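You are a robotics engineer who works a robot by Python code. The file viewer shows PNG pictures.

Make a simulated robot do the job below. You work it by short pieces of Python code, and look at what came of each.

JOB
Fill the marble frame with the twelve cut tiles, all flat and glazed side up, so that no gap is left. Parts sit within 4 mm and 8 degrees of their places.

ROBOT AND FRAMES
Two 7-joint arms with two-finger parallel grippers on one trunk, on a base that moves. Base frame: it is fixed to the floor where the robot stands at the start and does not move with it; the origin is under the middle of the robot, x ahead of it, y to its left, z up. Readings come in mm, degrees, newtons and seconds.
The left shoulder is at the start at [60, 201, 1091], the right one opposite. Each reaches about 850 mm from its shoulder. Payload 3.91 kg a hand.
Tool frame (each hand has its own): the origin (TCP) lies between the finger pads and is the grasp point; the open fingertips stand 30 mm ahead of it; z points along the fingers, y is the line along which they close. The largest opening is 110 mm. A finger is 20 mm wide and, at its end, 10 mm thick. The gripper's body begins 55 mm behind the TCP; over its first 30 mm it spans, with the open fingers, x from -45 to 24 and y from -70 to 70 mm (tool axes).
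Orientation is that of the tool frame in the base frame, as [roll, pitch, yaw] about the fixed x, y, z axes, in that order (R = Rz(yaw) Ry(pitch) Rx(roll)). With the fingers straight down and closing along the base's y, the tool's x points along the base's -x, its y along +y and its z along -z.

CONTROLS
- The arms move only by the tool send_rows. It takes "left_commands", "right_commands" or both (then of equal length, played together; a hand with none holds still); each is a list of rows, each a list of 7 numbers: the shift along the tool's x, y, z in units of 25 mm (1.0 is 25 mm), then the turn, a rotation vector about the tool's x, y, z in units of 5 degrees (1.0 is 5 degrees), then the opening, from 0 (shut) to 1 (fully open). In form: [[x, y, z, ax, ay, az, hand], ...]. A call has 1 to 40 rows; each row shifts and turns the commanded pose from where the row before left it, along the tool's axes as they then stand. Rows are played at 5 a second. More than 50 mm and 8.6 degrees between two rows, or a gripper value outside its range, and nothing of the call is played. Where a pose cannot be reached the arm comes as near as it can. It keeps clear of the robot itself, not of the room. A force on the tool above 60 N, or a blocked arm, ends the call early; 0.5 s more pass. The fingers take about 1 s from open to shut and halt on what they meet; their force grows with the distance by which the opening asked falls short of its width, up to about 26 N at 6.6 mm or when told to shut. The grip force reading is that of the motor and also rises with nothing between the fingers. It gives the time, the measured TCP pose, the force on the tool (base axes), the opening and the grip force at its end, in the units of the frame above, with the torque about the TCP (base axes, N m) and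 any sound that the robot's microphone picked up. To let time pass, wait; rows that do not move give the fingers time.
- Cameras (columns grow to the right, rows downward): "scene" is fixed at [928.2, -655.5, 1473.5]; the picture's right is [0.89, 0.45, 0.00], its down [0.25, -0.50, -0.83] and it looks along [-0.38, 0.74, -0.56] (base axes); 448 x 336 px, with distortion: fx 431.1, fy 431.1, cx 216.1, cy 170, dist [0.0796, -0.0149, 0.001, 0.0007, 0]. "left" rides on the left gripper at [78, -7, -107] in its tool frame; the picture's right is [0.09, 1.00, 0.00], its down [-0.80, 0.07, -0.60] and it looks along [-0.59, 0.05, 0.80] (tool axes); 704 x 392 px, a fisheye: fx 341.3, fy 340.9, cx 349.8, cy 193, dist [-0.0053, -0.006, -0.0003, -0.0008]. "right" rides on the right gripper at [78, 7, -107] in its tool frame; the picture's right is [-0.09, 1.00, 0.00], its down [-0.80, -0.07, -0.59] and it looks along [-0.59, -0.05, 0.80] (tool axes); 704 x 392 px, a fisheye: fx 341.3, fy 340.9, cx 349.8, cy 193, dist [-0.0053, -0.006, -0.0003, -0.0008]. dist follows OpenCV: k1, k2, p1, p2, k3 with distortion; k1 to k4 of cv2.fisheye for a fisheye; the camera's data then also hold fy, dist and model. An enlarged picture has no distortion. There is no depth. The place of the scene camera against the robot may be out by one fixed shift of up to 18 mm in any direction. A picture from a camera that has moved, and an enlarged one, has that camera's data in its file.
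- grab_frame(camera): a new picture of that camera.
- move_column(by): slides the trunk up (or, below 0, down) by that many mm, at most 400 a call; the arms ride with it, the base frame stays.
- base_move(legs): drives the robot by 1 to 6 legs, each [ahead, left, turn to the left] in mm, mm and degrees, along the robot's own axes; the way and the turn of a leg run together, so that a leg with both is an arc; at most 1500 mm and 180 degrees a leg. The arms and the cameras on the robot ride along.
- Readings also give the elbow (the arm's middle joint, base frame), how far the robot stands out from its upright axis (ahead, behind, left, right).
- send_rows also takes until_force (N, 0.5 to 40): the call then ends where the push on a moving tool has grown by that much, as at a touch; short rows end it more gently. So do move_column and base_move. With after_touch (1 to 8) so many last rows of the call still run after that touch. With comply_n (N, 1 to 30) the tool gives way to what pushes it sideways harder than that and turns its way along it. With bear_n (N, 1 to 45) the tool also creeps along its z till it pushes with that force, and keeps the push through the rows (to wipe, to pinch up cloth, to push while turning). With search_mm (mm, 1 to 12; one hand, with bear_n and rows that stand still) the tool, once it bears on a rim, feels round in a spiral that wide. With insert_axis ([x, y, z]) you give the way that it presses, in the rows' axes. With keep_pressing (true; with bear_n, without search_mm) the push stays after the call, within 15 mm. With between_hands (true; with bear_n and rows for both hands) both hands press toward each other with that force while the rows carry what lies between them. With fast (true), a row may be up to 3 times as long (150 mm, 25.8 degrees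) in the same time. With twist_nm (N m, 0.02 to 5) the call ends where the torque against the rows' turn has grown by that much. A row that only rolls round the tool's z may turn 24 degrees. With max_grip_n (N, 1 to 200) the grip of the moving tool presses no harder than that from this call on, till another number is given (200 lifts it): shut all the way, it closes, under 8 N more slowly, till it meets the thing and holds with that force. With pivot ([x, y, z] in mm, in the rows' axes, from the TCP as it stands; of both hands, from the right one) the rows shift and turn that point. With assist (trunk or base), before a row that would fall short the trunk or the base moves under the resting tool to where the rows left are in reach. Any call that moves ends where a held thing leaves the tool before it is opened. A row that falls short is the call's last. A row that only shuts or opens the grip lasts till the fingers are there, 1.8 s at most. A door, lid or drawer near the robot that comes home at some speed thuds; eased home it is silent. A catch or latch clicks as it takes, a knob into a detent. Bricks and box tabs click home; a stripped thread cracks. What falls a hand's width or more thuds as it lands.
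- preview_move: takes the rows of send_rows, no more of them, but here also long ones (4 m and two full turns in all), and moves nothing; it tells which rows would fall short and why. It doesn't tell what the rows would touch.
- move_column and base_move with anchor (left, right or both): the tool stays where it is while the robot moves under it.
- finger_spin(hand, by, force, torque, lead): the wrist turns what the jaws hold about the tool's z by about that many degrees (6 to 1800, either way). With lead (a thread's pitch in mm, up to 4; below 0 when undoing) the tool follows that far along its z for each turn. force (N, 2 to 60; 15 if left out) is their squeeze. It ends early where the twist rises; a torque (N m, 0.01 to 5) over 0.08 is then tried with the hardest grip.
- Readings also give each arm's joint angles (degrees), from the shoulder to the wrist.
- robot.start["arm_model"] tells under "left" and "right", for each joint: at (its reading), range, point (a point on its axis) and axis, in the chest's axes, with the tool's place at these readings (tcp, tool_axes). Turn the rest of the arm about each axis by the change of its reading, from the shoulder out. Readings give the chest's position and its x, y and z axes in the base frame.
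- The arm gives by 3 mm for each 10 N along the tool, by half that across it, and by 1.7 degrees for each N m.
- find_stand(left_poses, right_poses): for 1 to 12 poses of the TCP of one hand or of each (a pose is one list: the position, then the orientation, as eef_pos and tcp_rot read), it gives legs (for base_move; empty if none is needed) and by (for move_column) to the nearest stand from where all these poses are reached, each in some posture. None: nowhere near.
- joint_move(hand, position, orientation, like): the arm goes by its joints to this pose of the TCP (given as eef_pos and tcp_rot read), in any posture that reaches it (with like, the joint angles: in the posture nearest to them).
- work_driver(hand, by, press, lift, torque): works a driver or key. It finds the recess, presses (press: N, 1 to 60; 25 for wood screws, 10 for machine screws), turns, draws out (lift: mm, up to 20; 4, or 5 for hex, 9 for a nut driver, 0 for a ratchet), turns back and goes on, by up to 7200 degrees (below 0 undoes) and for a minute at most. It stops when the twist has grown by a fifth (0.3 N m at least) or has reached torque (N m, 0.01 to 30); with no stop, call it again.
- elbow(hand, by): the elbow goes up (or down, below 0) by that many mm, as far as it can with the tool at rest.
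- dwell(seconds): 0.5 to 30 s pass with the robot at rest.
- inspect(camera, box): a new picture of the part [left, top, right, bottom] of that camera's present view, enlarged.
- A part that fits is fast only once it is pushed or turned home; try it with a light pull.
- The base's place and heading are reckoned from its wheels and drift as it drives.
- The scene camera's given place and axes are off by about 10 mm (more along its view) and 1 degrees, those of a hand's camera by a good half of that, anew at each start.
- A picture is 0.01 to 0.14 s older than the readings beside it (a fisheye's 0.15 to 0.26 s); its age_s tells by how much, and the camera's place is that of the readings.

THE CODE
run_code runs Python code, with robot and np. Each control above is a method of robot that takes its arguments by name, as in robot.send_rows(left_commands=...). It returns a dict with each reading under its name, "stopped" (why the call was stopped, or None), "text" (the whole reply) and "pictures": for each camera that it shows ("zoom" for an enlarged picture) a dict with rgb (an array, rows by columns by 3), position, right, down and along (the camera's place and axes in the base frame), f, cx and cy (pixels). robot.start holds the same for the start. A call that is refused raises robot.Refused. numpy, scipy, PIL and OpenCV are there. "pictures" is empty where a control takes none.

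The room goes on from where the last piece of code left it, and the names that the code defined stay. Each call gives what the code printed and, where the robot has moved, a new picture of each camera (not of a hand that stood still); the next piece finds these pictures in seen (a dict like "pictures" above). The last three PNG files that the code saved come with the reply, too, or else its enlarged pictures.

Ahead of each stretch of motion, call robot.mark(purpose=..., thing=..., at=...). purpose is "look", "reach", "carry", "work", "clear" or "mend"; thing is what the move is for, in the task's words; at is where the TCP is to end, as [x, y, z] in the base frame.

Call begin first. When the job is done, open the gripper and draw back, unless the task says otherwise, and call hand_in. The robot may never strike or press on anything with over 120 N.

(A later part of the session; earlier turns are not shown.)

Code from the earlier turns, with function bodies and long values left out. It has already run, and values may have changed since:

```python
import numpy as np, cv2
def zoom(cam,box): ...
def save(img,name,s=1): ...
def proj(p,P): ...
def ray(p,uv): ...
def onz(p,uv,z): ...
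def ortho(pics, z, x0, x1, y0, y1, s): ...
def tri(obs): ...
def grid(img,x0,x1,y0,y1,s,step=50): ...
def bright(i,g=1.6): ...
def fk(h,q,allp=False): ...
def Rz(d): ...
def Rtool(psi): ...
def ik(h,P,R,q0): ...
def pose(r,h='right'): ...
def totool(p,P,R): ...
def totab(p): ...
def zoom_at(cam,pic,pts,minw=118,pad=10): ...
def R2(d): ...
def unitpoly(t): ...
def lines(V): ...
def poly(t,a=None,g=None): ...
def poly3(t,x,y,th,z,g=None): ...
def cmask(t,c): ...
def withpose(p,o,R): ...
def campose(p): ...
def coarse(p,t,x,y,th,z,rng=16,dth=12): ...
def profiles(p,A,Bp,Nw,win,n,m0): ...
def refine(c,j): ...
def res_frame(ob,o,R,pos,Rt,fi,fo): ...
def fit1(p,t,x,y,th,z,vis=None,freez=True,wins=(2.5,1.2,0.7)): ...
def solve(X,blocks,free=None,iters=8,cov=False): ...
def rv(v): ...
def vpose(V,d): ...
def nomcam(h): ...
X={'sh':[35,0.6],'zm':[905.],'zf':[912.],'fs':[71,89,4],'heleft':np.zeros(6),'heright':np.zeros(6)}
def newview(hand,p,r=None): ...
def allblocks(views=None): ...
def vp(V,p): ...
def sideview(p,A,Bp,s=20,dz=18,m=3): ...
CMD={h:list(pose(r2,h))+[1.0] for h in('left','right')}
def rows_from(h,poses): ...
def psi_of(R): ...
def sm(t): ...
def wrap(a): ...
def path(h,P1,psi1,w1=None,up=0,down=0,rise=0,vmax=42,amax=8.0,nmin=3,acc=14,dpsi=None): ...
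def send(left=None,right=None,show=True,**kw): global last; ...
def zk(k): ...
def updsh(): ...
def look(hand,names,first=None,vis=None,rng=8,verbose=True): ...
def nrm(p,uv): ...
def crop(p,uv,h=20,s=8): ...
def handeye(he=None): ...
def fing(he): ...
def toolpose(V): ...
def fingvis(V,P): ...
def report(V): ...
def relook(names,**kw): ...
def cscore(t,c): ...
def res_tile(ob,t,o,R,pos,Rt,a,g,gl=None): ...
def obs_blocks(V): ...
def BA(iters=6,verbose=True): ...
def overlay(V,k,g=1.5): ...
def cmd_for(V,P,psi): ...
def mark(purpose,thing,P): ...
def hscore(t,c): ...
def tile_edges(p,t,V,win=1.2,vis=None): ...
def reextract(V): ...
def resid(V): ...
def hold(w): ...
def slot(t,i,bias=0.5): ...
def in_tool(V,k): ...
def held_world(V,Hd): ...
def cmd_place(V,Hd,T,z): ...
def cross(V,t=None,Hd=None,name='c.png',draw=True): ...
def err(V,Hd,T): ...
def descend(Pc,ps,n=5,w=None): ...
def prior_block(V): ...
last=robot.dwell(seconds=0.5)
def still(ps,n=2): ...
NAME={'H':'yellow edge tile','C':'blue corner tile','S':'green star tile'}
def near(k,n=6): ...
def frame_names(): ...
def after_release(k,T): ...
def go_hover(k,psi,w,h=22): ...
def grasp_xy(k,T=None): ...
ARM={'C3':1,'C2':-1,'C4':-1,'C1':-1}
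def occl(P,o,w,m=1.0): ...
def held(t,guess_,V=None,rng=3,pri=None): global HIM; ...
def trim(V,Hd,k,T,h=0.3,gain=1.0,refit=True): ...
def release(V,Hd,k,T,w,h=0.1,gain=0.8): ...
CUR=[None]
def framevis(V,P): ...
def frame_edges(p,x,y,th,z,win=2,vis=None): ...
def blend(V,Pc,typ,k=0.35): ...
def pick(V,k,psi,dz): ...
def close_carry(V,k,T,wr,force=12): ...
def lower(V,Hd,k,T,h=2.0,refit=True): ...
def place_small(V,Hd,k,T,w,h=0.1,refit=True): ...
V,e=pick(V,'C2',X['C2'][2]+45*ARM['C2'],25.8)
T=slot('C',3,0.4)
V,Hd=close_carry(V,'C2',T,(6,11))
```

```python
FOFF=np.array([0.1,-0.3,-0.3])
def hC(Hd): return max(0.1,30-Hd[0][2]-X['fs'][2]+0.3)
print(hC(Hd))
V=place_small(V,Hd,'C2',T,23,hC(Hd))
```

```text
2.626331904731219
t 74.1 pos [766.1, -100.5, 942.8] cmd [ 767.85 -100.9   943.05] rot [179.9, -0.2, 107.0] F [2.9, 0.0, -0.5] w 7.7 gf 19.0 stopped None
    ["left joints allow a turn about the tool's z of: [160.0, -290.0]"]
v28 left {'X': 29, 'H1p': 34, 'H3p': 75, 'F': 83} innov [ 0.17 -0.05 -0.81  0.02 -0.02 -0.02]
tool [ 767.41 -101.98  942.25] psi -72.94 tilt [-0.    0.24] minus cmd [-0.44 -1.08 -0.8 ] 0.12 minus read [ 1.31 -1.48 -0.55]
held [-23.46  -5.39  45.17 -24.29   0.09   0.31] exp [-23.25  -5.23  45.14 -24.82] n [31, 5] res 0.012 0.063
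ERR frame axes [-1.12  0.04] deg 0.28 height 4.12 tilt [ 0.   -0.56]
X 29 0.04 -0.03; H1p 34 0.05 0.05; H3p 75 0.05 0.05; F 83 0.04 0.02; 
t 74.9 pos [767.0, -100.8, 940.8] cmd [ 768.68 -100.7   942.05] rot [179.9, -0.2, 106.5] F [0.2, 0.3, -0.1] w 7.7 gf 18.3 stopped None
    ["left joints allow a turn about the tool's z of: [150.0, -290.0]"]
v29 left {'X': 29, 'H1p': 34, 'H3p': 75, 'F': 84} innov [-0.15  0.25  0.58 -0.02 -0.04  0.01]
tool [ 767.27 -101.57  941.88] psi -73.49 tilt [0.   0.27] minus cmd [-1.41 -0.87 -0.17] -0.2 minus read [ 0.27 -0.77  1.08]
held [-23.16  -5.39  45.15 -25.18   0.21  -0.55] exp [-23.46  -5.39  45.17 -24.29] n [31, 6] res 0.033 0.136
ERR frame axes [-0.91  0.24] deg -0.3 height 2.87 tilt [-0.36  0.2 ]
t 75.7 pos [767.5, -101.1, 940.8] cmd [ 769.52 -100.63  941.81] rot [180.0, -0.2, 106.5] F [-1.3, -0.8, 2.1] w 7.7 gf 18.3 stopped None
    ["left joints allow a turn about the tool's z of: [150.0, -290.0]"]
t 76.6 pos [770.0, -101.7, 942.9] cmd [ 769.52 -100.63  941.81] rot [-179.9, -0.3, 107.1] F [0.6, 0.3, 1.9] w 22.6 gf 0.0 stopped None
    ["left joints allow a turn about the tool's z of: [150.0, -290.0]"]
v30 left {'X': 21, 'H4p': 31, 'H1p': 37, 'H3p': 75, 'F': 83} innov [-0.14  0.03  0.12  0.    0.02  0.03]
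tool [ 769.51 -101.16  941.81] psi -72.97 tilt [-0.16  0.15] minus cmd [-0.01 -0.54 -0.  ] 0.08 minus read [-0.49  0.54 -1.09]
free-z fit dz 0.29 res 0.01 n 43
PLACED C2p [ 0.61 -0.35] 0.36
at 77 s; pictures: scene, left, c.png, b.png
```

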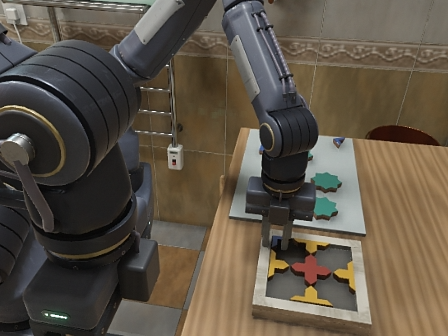

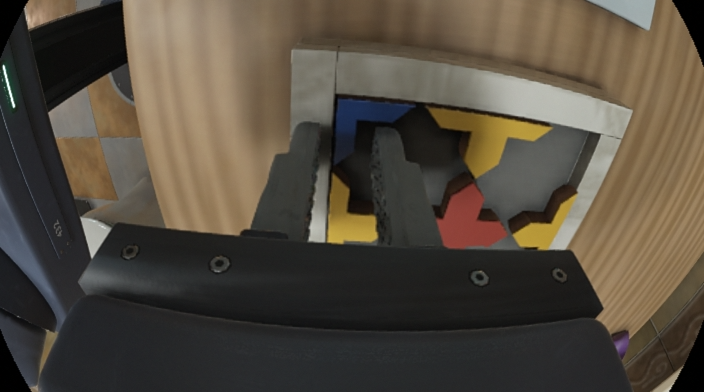

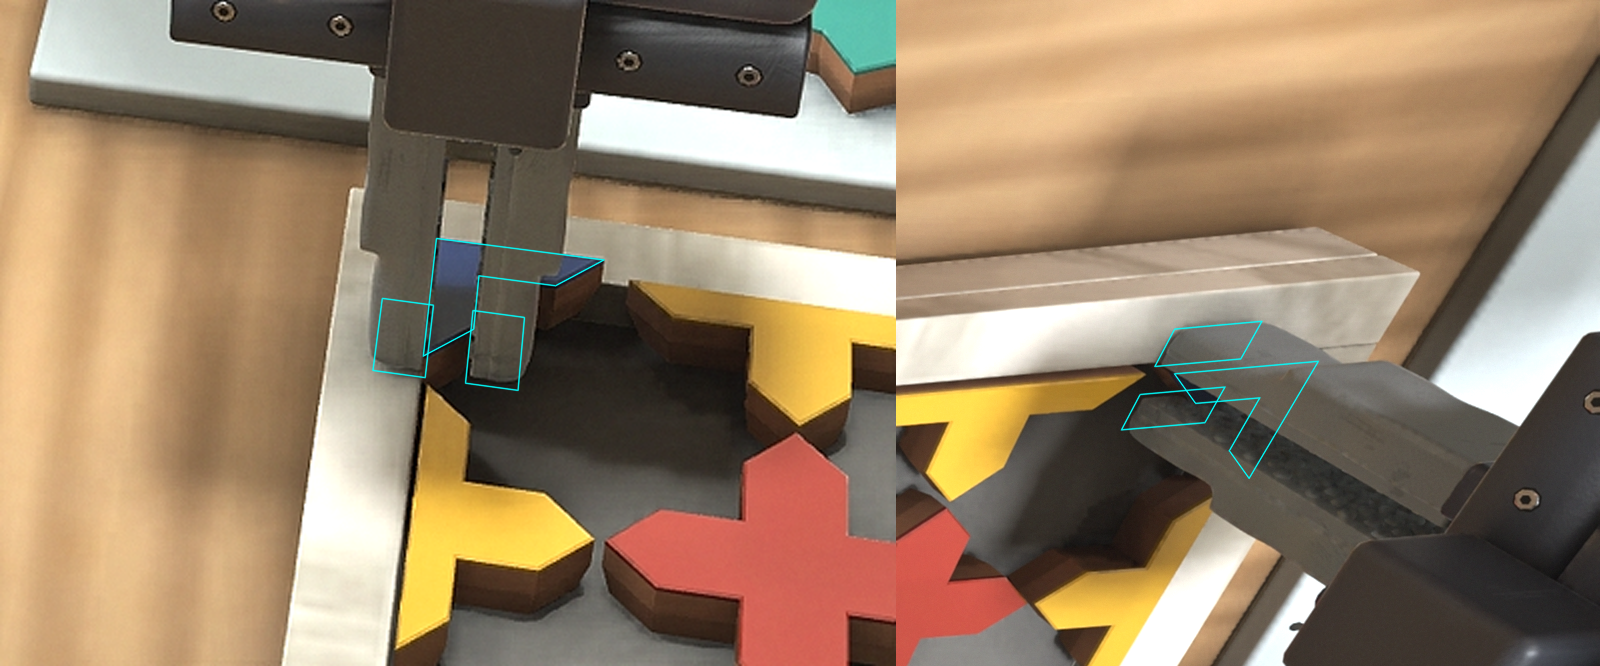

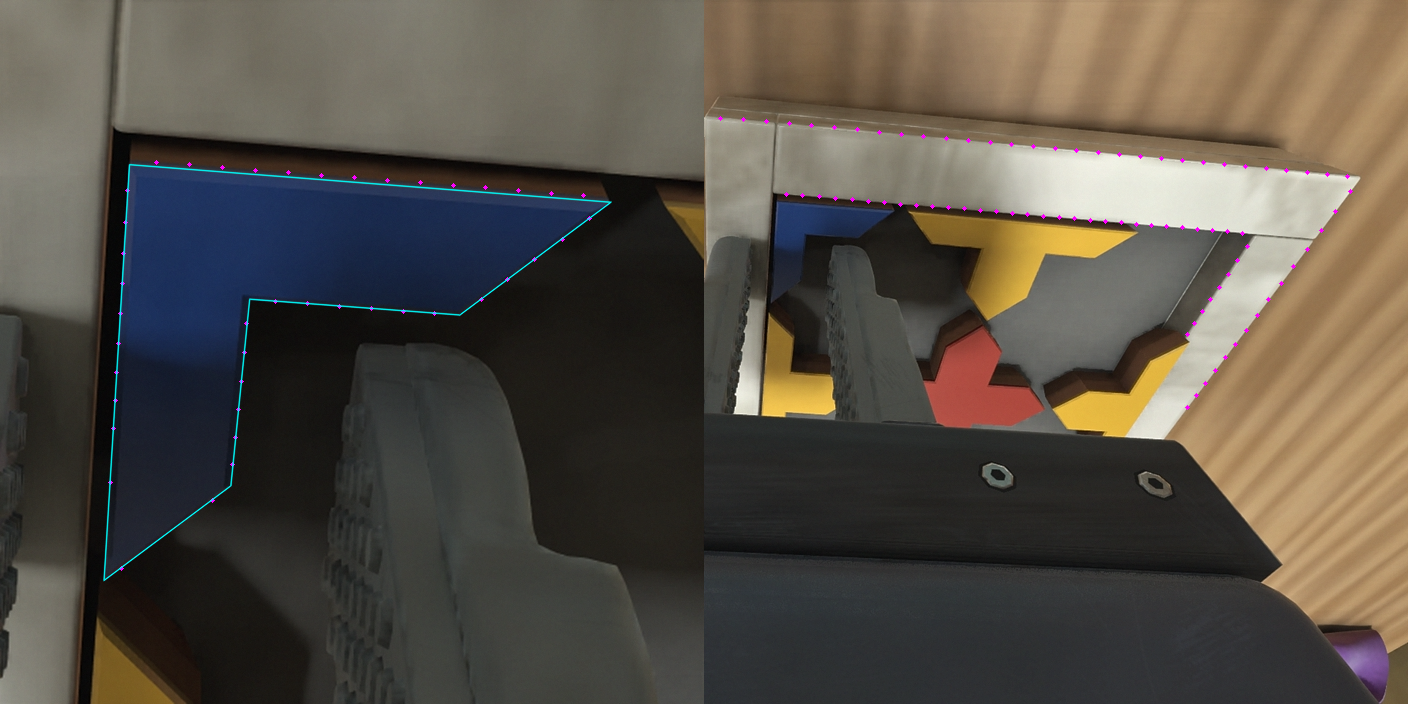

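```python
FOFF=np.array([-0.3,-0.45,-0.35])
def hC(Hd): return max(0.1,28.4-Hd[0][2])
def release(V,Hd,k,T,w,h=0.1):
    Pc,ps=cmd_place(V,Hd,T,zk('X')+h);Pc=blend(V,Pc,np.array([-0.05,-0.35,-0.25]),0.45);P0,R0_,w0=CMD['left'];mark('carry',NAME[k[0]],Pc)
    send([(Pc,Rz(0.5*wrap(ps-psi_of(R0_)))@R0_,w0)])
    mark('clear',NAME[k[0]],Pc);send(still(hold(w),1))
    V=after_release(k,T);save(np.hstack([overlay(V,k+'p'),overlay(V,'F')]),'b.png');return V
def place_small(V,Hd,k,T,w,h=0.1,refit=True):
    V,Hd,e=lower(V,Hd,k,T,h+1.8,refit)
    globals().update(V=V,Hd=Hd)
    assert not last['stopped'] and abs(e[0]).max()<1.5 and e[2]<h+3.5 and abs(e[1])<1.2
    V=release(V,Hd,k,T,w,hC(Hd) if k[0]=='C' else h);CUR[0]=None;return V
def fetch(k,i):
    global V,Hd,T
    psi=X[k][2]+45*ARM[k];V=go_hover(k,psi,23)
    assert k in V['obs'] and np.linalg.norm(toolpose(V)[0]-V['cmd'][0])<3.5;resid(V)
    V,e=pick(V,k,psi,26.4)
    assert abs(e).max()<2.0 and e[2]>-1.0
    T=slot('C',i,0.5);V,Hd=close_carry(V,k,T,(6,11))
fetch('C3',2)
```

```text
t 80.0 pos [711.8, 135.1, 954.3] cmd [712.58 135.57 954.91] rot [-179.8, -0.1, 158.5] F [0.1, 0.1, -0.2] w 23.0 gf 0.1 stopped None
    ["left joints allow a turn about the tool's z of: [170.0, -270.0]"]
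v31 left {'C3': 46, 'S4': 93, 'S1': 73} innov [-0.21  1.29 -0.01 -0.04  0.    0.03]
tool [712.04 135.79 953.98] psi -21.57 tilt [-0.2  -0.13] minus cmd [-0.54  0.22 -0.93] -0.19 minus read [ 0.24  0.69 -0.32]
C3 46 0.05 -0.03; S4 93 0.04 0.0; S1 73 0.03 0.02; 
t 81.3 pos [711.5, 134.5, 929.6] cmd [712.71 135.43 929.87] rot [-179.8, -0.1, 158.4] F [-0.2, -0.6, 0.3] w 23.0 gf 0.1 stopped None
    ["left joints allow a turn about the tool's z of: [170.0, -270.0]"]
v32 left {'C3': 42, 'S4': 93, 'S1': 50} innov [-0.17  0.15 -1.11 -0.07  0.06 -0.07]
tool [712.66 135.49 929.01] psi -21.59 tilt [-0.21 -0.16] minus cmd [-0.04  0.06 -0.86] -0.4 minus read [ 1.16  0.99 -0.59]
grasp err (tool axes) [-0.11 -0.04  0.3 ] -0.21
t 82.7 pos [711.2, 134.0, 930.1] cmd [712.71 135.43 929.87] rot [180.0, 0.0, 158.7] F [-0.1, 0.6, 1.1] w 7.8 gf 19.3 stopped None
    ["left joints allow a turn about the tool's z of: [170.0, -270.0]"]
held [-22.83   5.09 -44.75 -26.19   0.04   0.54] exp [-22.06   5.19 -44.79 -26.13] n [30] res 0.01 
t 86.4 pos [890.8, -65.9, 958.7] cmd [893.1  -62.53 957.43] rot [-180.0, -0.1, 107.0] F [0.0, 0.3, -0.6] w 7.8 gf 19.3 stopped None
    ["left joints allow a turn about the tool's z of: [130.0, -270.0]"]
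v33 left {'X': 54, 'H4p': 58, 'H3p': 72, 'C2p': 50, 'F': 76} innov [ 0.91  0.19 -0.25 -0.01  0.    0.02]
tool [892.51 -65.11 958.08] psi -72.94 tilt [-0.09  0.09] minus cmd [-0.6  -2.59  0.65] -0.05 minus read [ 1.71  0.79 -0.62]
held [-22.86   5.2  -44.73 -26.28   0.08  -0.2 ] exp [-22.83   5.09 -44.75 -26.19] n [30, 3] res 0.025 0.156
ERR frame axes [-0.85 -1.91] deg 0.38 height 17.92 tilt [-0.05  0.08]
X 54 0.04 0.02; H4p 58 0.06 0.03; H3p 72 0.03 0.02; C2p 50 0.03 -0.02; F 76 0.05 0.02;
at 86 s; pictures: scene, left, a.png, b.png, c.png
```

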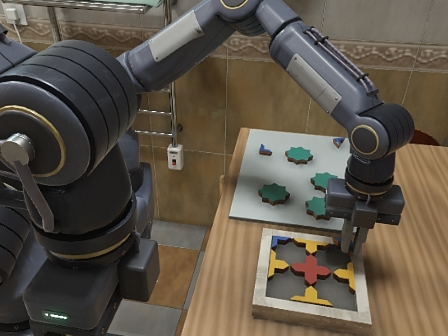

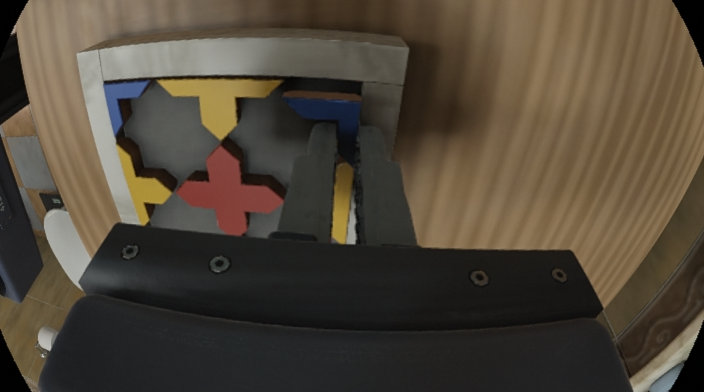

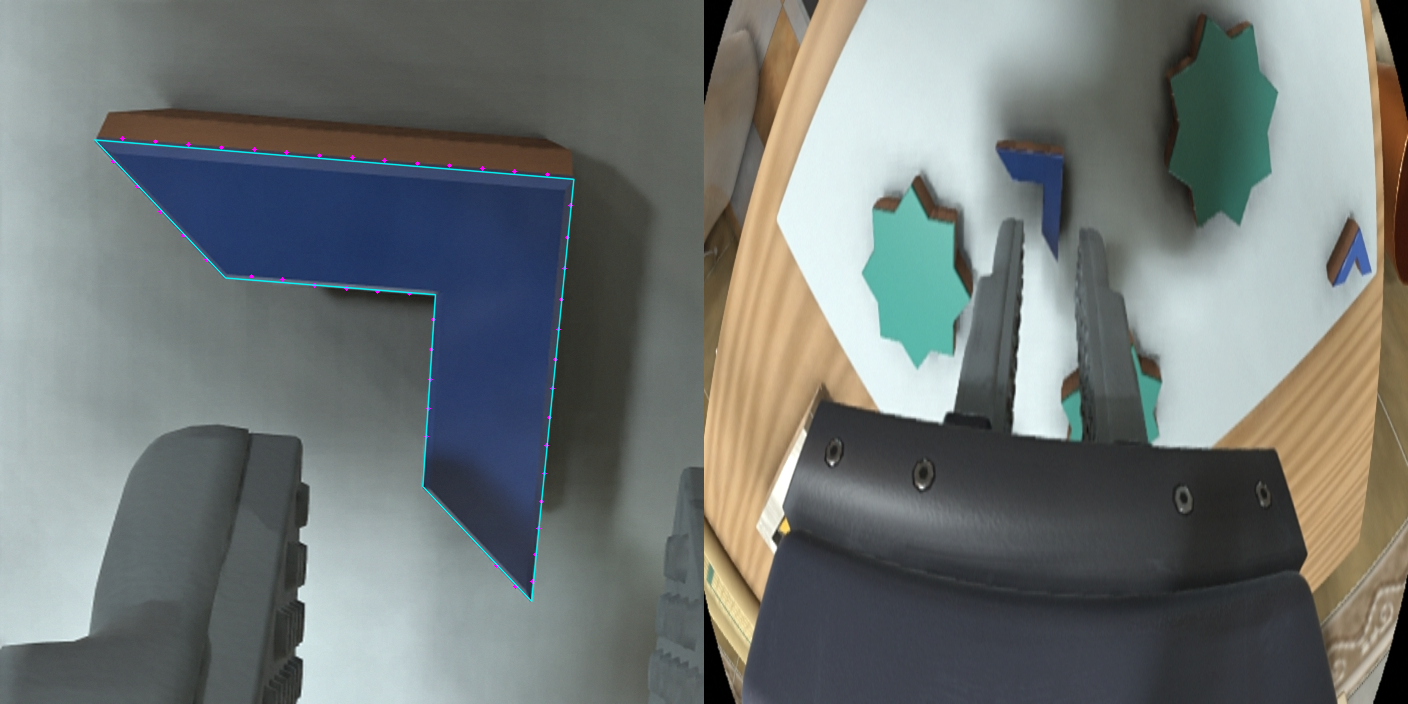

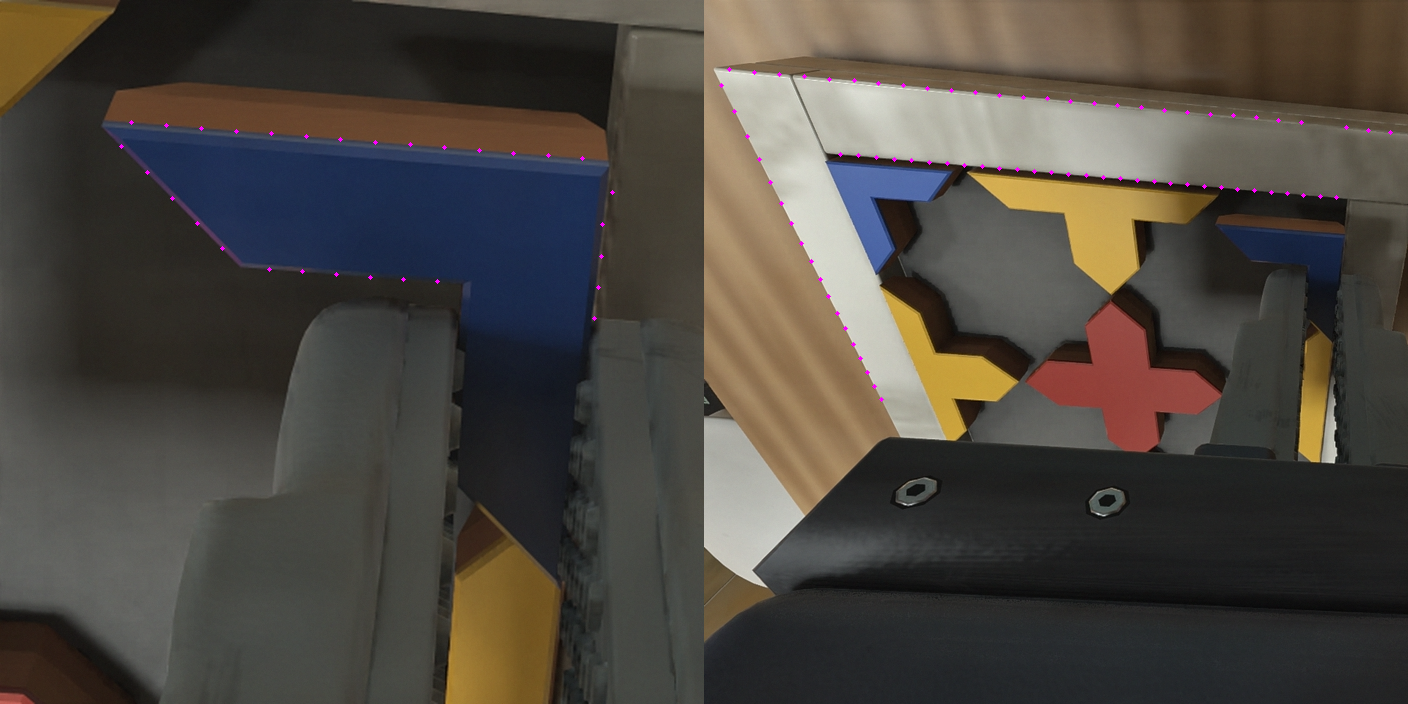

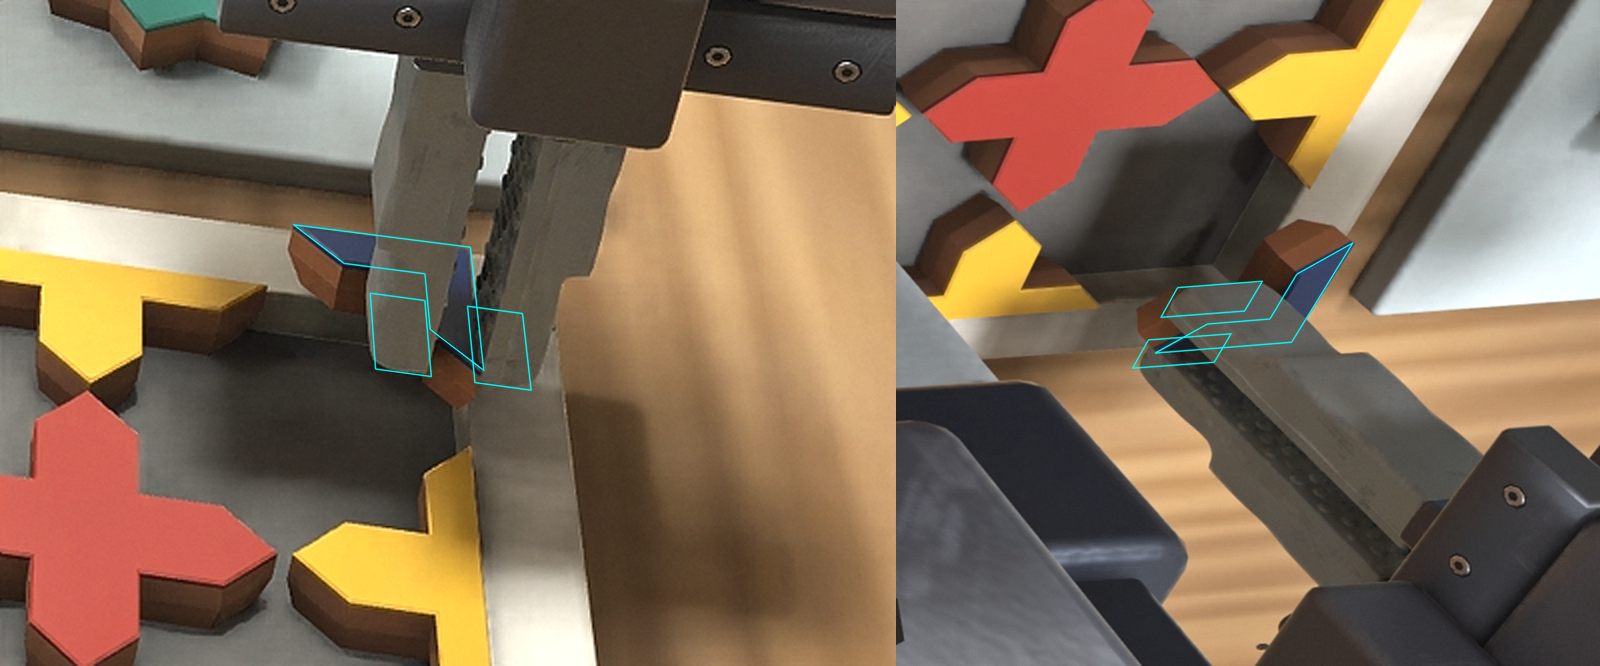

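```python
def lower(V,Hd,k,T,h=2.0,refit=True):
    Pc,ps=cmd_place(V,Hd,T,zk('X')+h);off=toolpose(V)[0]-V['cmd'][0]
    Pc=Pc+off-(FOFF+0.25*(off-[-0.1,-2.0,0.1]));mark('carry',NAME[k[0]],Pc)
    send(still(descend(Pc,ps,4)),until_force=4)
    V=relook(frame_names());H2_=held(k[0],Hd,V);Hd=H2_ if refit else Hd
    e=err(V,Hd,T);resid(V);cross(V,k[0],Hd);return V,Hd,e
V=place_small(V,Hd,'C3',T,23,hC(Hd))
assert np.linalg.norm(X['C3p'][:2]-T[:2])<1.2 and abs(wrap(X['C3p'][2]-T[2]))<1.5
fetch('C4',0)
```

```text
t 87.8 pos [891.9, -64.5, 945.5] cmd [893.04 -62.45 944.3 ] rot [-179.9, 0.0, 106.7] F [-0.1, 0.5, 0.8] w 7.8 gf 19.3 stopped None
    ["left joints allow a turn about the tool's z of: [130.0, -270.0]"]
v34 left {'X': 33, 'H4p': 40, 'H3p': 74, 'C2p': 50, 'F': 75} innov [ 0.04  0.68  0.12 -0.01  0.05 -0.04]
tool [892.35 -63.81 944.73] psi -73.42 tilt [-0.2   0.12] minus cmd [-0.68 -1.36  0.43] -0.16 minus read [ 0.45  0.69 -0.77]
held [-23.05   5.26 -44.79 -25.79   0.08   0.01] exp [-22.86   5.2  -44.73 -26.28] n [30, 1] res 0.019 0.746
ERR frame axes [-0.42 -0.46] deg -0.17 height 5.07 tilt [ 0.12 -0.15]
X 33 0.05 -0.03; H4p 40 0.05 -0.02; H3p 74 0.04 0.03; C2p 50 0.03 0.01; F 75 0.05 0.03; 
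t 88.6 pos [892.4, -63.2, 941.5] cmd [893.03 -62.44 942.12] rot [-179.9, 0.0, 106.7] F [0.1, -0.5, -0.4] w 7.8 gf 19.4 stopped None
    ["left joints allow a turn about the tool's z of: [130.0, -270.0]"]
t 89.6 pos [891.9, -63.0, 941.9] cmd [893.03 -62.44 942.12] rot [-179.8, -0.1, 106.7] F [0.5, 0.1, 0.5] w 23.1 gf 0.0 stopped None
    ["left joints allow a turn about the tool's z of: [130.0, -270.0]"]
v35 left {'X': 26, 'H4p': 38, 'H1p': 24, 'H3p': 76, 'C2p': 50, 'F': 74} innov [-0.23  0.53 -0.45  0.01 -0.01 -0.05]
tool [892.22 -63.28 942.29] psi -73.46 tilt [-0.3  0.1] minus cmd [-0.8  -0.84  0.17] -0.29 minus read [ 0.32 -0.28  0.39]
free-z fit dz 0.71 res 0.014 n 35
PLACED C3p [-0.81 -0.36] -0.64
t 93.5 pos [775.5, 326.1, 955.1] cmd [776.28 327.18 954.91] rot [-180.0, -0.1, 130.7] F [0.4, -1.0, -0.5] w 23.1 gf 0.1 stopped None
    ["left joints allow a turn about the tool's z of: [100.0, -280.0]"]
v36 left {'C4': 36, 'S4': 95, 'C1': 50} innov [-0.65  0.62  0.16  0.01 -0.02  0.01]
tool [775.77 326.9  955.68] psi -49.18 tilt [-0.08  0.17] minus cmd [-0.51 -0.28  0.78] -0.13 minus read [0.27 0.8  0.58]
C4 36 0.02 -0.01; S4 95 0.03 0.01; C1 50 0.04 -0.0; 
t 94.9 pos [776.6, 325.8, 929.1] cmd [776.39 327.21 928.84] rot [-180.0, -0.1, 130.7] F [0.2, 0.4, 0.5] w 23.1 gf 0.0 stopped None
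    ["left joints allow a turn about the tool's z of: [110.0, -280.0]"]
v37 left {'C4': 33, 'S4': 69, 'C1': 50} innov [ 0.35 -0.1   0.8  -0.03  0.02  0.03]
tool [776.54 326.23 928.74] psi -49.15 tilt [-0.07  0.14] minus cmd [ 0.15 -0.98 -0.11] -0.23 minus read [-0.06  0.43 -0.36]
grasp err (tool axes) [-0.89 -0.43  0.57] -0.1
t 96.5 pos [776.2, 326.1, 929.4] cmd [776.39 327.21 928.84] rot [179.7, 0.0, 130.8] F [-0.1, 0.7, 1.9] w 7.8 gf 17.8 stopped None
    ["left joints allow a turn about the tool's z of: [110.0, -280.0]"]
held [-22.46  -5.09  45.01 -25.99   0.02   0.07] exp [-22.81  -4.76  45.1  -25.89] n [25] res 0.008 
t 101.5 pos [816.9, -204.0, 957.7] cmd [ 817.77 -203.48  957.21] rot [180.0, -0.2, -163.3] F [0.0, 0.0, 0.0] w 7.8 gf 18.5 stopped None
    ["left joints allow a turn about the tool's z of: [250.0, -170.0]"]
v38 left {'X': 43, 'H4p': 75, 'H3p': 56, 'C2p': 50, 'S1': 71, 'S2': 62, 'F': 68} innov [-0.57 -0.91 -0.82 -0.02 -0.01  0.  ]
tool [ 817.27 -204.97  956.92] psi 16.78 tilt [-0.22 -0.04] minus cmd [-0.5  -1.49 -0.28] -0.39 minus read [ 0.37 -0.97 -0.78]
held [-22.5   -5.25  45.13 -25.82  -0.01   0.16] exp [-22.46  -5.09  45.01 -25.99] n [27, 0] res 0.007 
ERR frame axes [-0.58 -1.05] deg -0.04 height 17.26 tilt [0.37 0.1 ]
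X 43 0.03 -0.02; H4p 75 0.04 -0.0; H3p 56 0.03 0.03; C2p 50 0.09 -0.03; S1 71 0.06 0.06; S2 62 0.03 0.02; F 68 0.03 0.02;
at 101 s; pictures: scene, left, a.png, b.png, c.png
```

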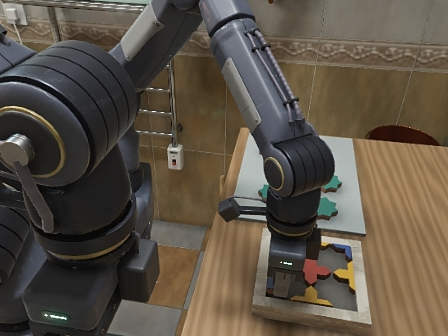

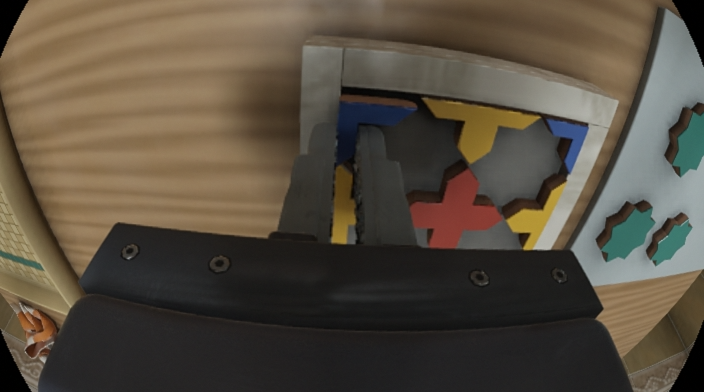

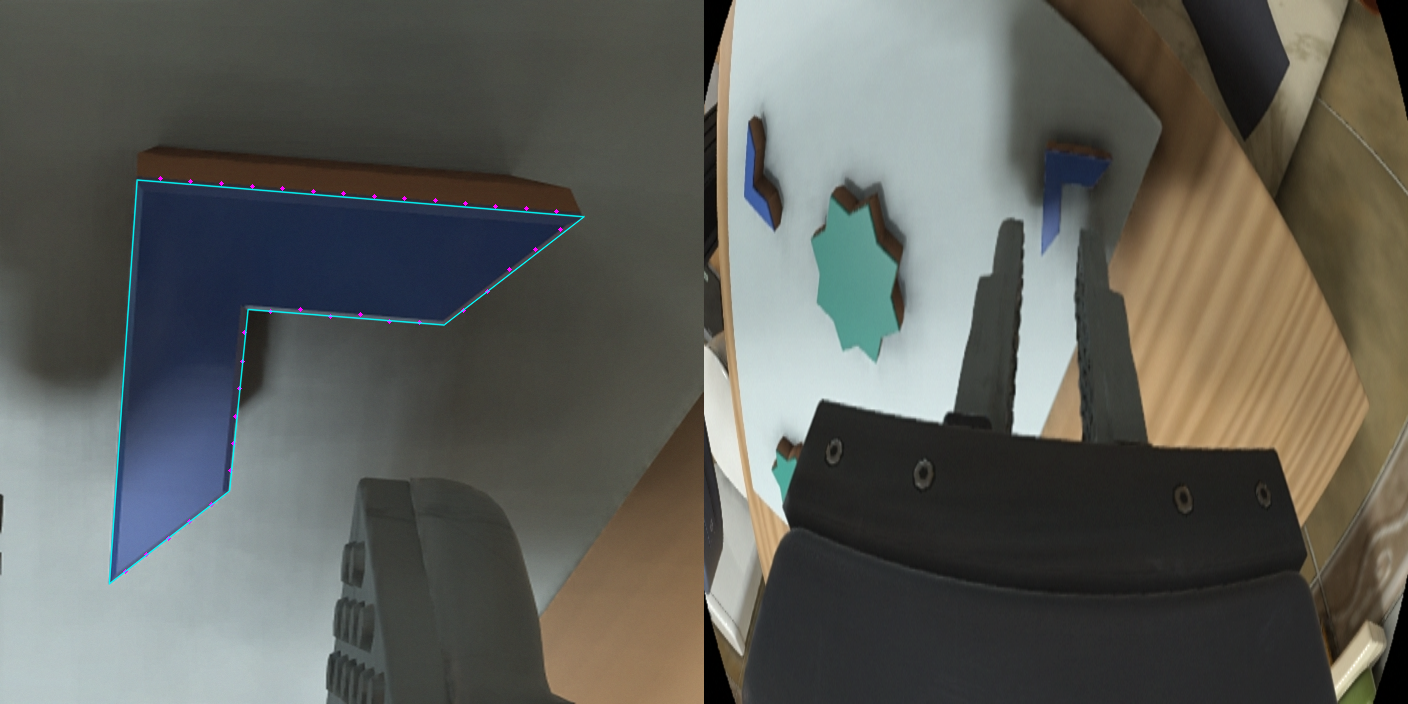

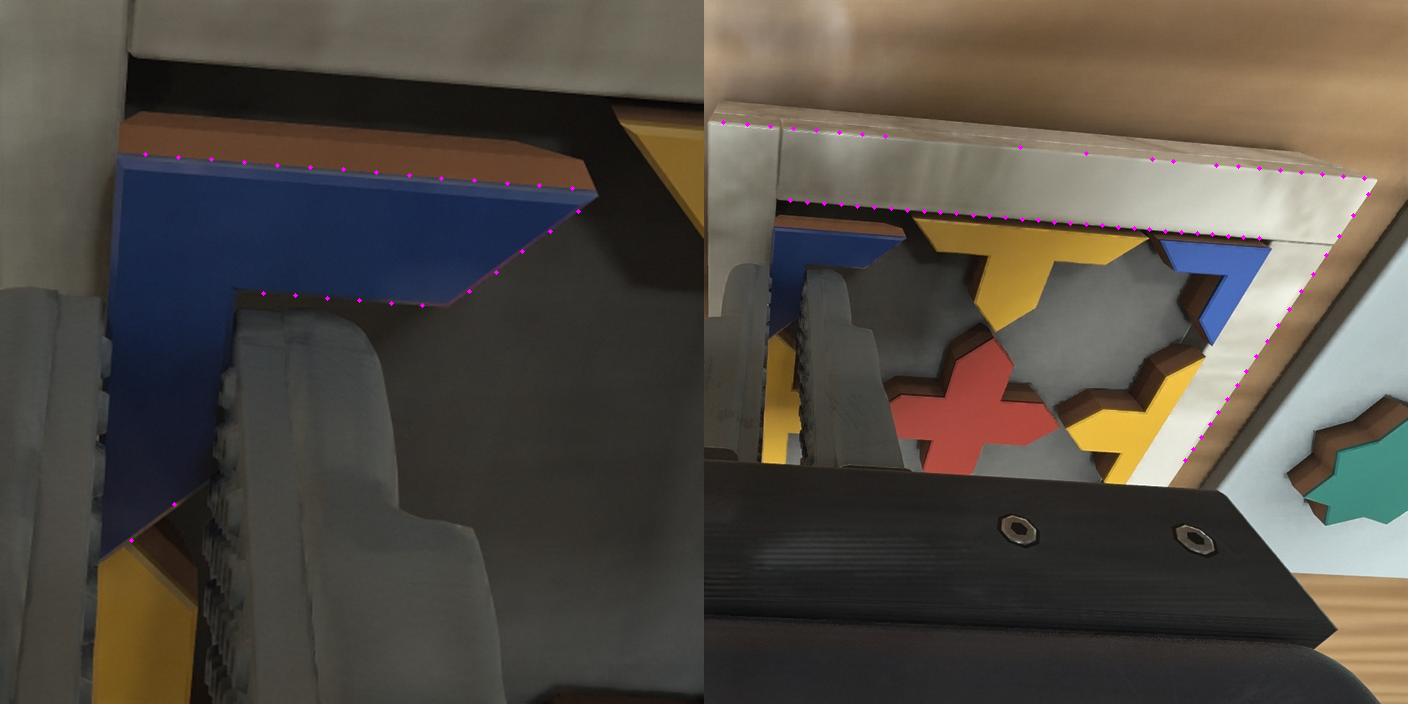

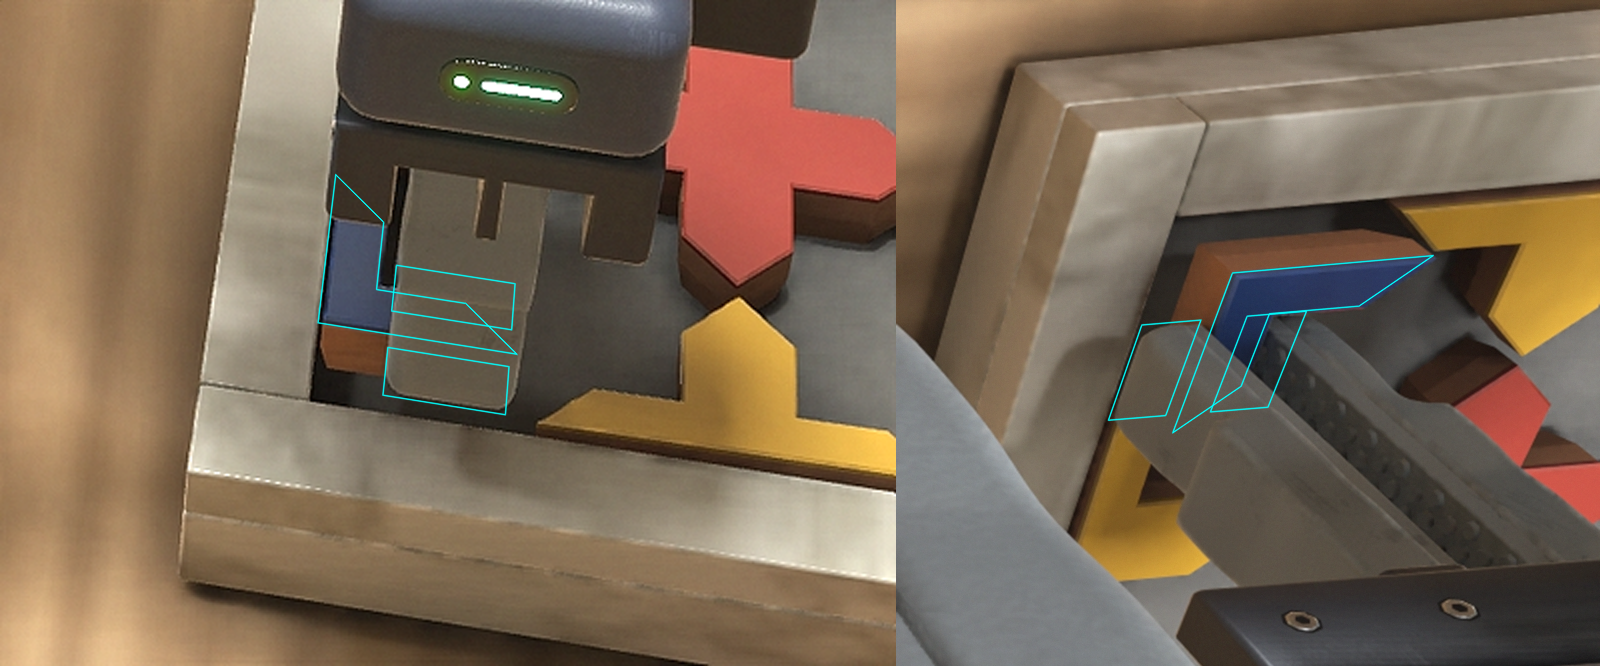

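```python
FOFF=np.array([-0.35,-0.55,-0.3]);MOFF=np.array([0.1,-0.2,-0.1])
V=place_small(V,Hd,'C4',T,23,hC(Hd))
assert np.linalg.norm(X['C4p'][:2]-T[:2])<1.2 and abs(wrap(X['C4p'][2]-T[2]))<1.5
fetch('C1',1)
```

```text
t 102.8 pos [816.8, -203.7, 944.1] cmd [ 817.96 -203.36  944.44] rot [179.9, -0.2, -163.3] F [-0.2, -1.3, 0.4] w 7.8 gf 18.2 stopped None
    ["left joints allow a turn about the tool's z of: [250.0, -170.0]"]
v39 left {'X': 29, 'H4p': 73, 'H3p': 38, 'C2p': 50, 'S2': 53, 'F': 68} innov [-0.48  0.6  -0.12 -0.08 -0.03  0.02]
tool [ 817.47 -203.78  944.12] psi 16.81 tilt [-0.23 -0.05] minus cmd [-0.49 -0.42 -0.32] -0.41 minus read [ 0.67 -0.08  0.02]
held [-22.51  -5.25  45.19 -25.75  -0.    -0.22] exp [-22.5   -5.25  45.13 -25.82] n [28, 0] res 0.006 
ERR frame axes [-0.06  0.02] deg 0.04 height 4.53 tilt [ 0.02 -0.01]
X 29 0.03 0.0; H4p 73 0.04 0.0; H3p 38 0.04 0.04; C2p 50 0.06 -0.02; S2 53 0.05 0.03; F 68 0.04 0.01; 
t 103.3 pos [817.4, -204.8, 942.3] cmd [ 817.79 -203.42  942.53] rot [179.9, -0.2, -163.3] F [0.7, 0.6, -0.4] w 7.8 gf 18.6 stopped None
    ["left joints allow a turn about the tool's z of: [250.0, -170.0]"]
t 104.3 pos [817.2, -204.9, 942.5] cmd [ 817.79 -203.42  942.53] rot [180.0, -0.2, -162.7] F [0.5, -0.8, -0.7] w 22.9 gf 0.0 stopped None
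    ["left joints allow a turn about the tool's z of: [250.0, -170.0]"]
v40 left {'X': 21, 'H4p': 74, 'H3p': 35, 'H2p': 28, 'C2p': 50, 'S2': 52, 'F': 67} innov [ 0.46  0.41 -1.17  0.03 -0.06  0.05]
tool [ 817.33 -204.1   942.12] psi 17.3 tilt [-0.25  0.03] minus cmd [-0.46 -0.69 -0.41] 0.1 minus read [ 0.13  0.8  -0.38]
free-z fit dz 0.1 res 0.008 n 36
PLACED C4p [-0.21  0.09] 0.93
t 108.4 pos [632.3, 206.5, 954.4] cmd [632.75 206.71 954.91] rot [-179.7, -0.1, -167.8] F [0.0, 0.4, -0.3] w 22.9 gf 0.1 stopped None
    ["left joints allow a turn about the tool's z of: [180.0, -260.0]"]
v41 left {'C1': 49, 'S1': 87, 'S4': 16} innov [-1.44  0.95  1.06 -0.03 -0.04 -0.01]
tool [631.9  208.04 954.96] psi 12.24 tilt [-0.01 -0.12] minus cmd [-0.85  1.33  0.05] -0.01 minus read [-0.4   1.54  0.56]
C1 49 0.03 0.03; S1 87 0.03 -0.02; S4 16 0.07 -0.02; 
t 109.7 pos [631.0, 204.6, 929.0] cmd [632.99 206.38 929.32] rot [-179.7, -0.1, -167.8] F [1.2, -0.3, 0.4] w 22.9 gf 0.0 stopped None
    ["left joints allow a turn about the tool's z of: [180.0, -260.0]"]
v42 left {'C1': 32, 'S1': 55} innov [ 0.02  0.71 -0.14 -0.    0.    0.01]
tool [632.43 204.78 929.17] psi 12.23 tilt [ 0.01 -0.11] minus cmd [-0.55 -1.59 -0.15] -0.04 minus read [1.43 0.18 0.17]
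grasp err (tool axes) [ 0.72 -1.82  0.14] -0.03
t 110.9 pos [632.8, 205.7, 929.8] cmd [632.99 206.38 929.32] rot [-179.8, 0.0, -167.8] F [0.9, -0.3, 2.8] w 8.1 gf 18.4 stopped None
    ["left joints allow a turn about the tool's z of: [180.0, -260.0]"]
held [-21.88  -5.28  44.68 -25.57   0.02  -0.9 ] exp [-21.27  -3.27  45.03 -26.27] n [25] res 0.017 
t 115.4 pos [920.6, -154.3, 957.5] cmd [ 920.82 -154.42  956.79] rot [-179.4, -0.1, -72.9] F [0.3, 0.1, 0.7] w 7.9 gf 17.4 stopped None
    ["left joints allow a turn about the tool's z of: [320.0, -70.0]"]
v43 left {'H4p': 42, 'H2p': 76, 'C4p': 50, 'X': 22, 'F': 76} innov [-0.43 -0.33 -0.21  0.03  0.04 -0.07]
tool [ 920.71 -156.61  956.35] psi 107.11 tilt [0.47 0.07] minus cmd [-0.11 -2.19 -0.43] -0.21 minus read [ 0.11 -2.31 -1.15]
held [-22.28  -5.59  45.2  -24.17   0.     0.15] exp [-21.88  -5.28  44.68 -25.57] n [29, 27] res 0.027 0.078
ERR frame axes [ 0.14 -2.08] deg 0.36 height 18.33 tilt [-0.51  0.07]
H4p 42 0.06 -0.03; H2p 76 0.09 0.01; C4p 50 0.06 0.05; X 22 0.05 -0.03; F 76 0.06 -0.02;
at 115 s; pictures: scene, left, a.png, b.png, c.png
```

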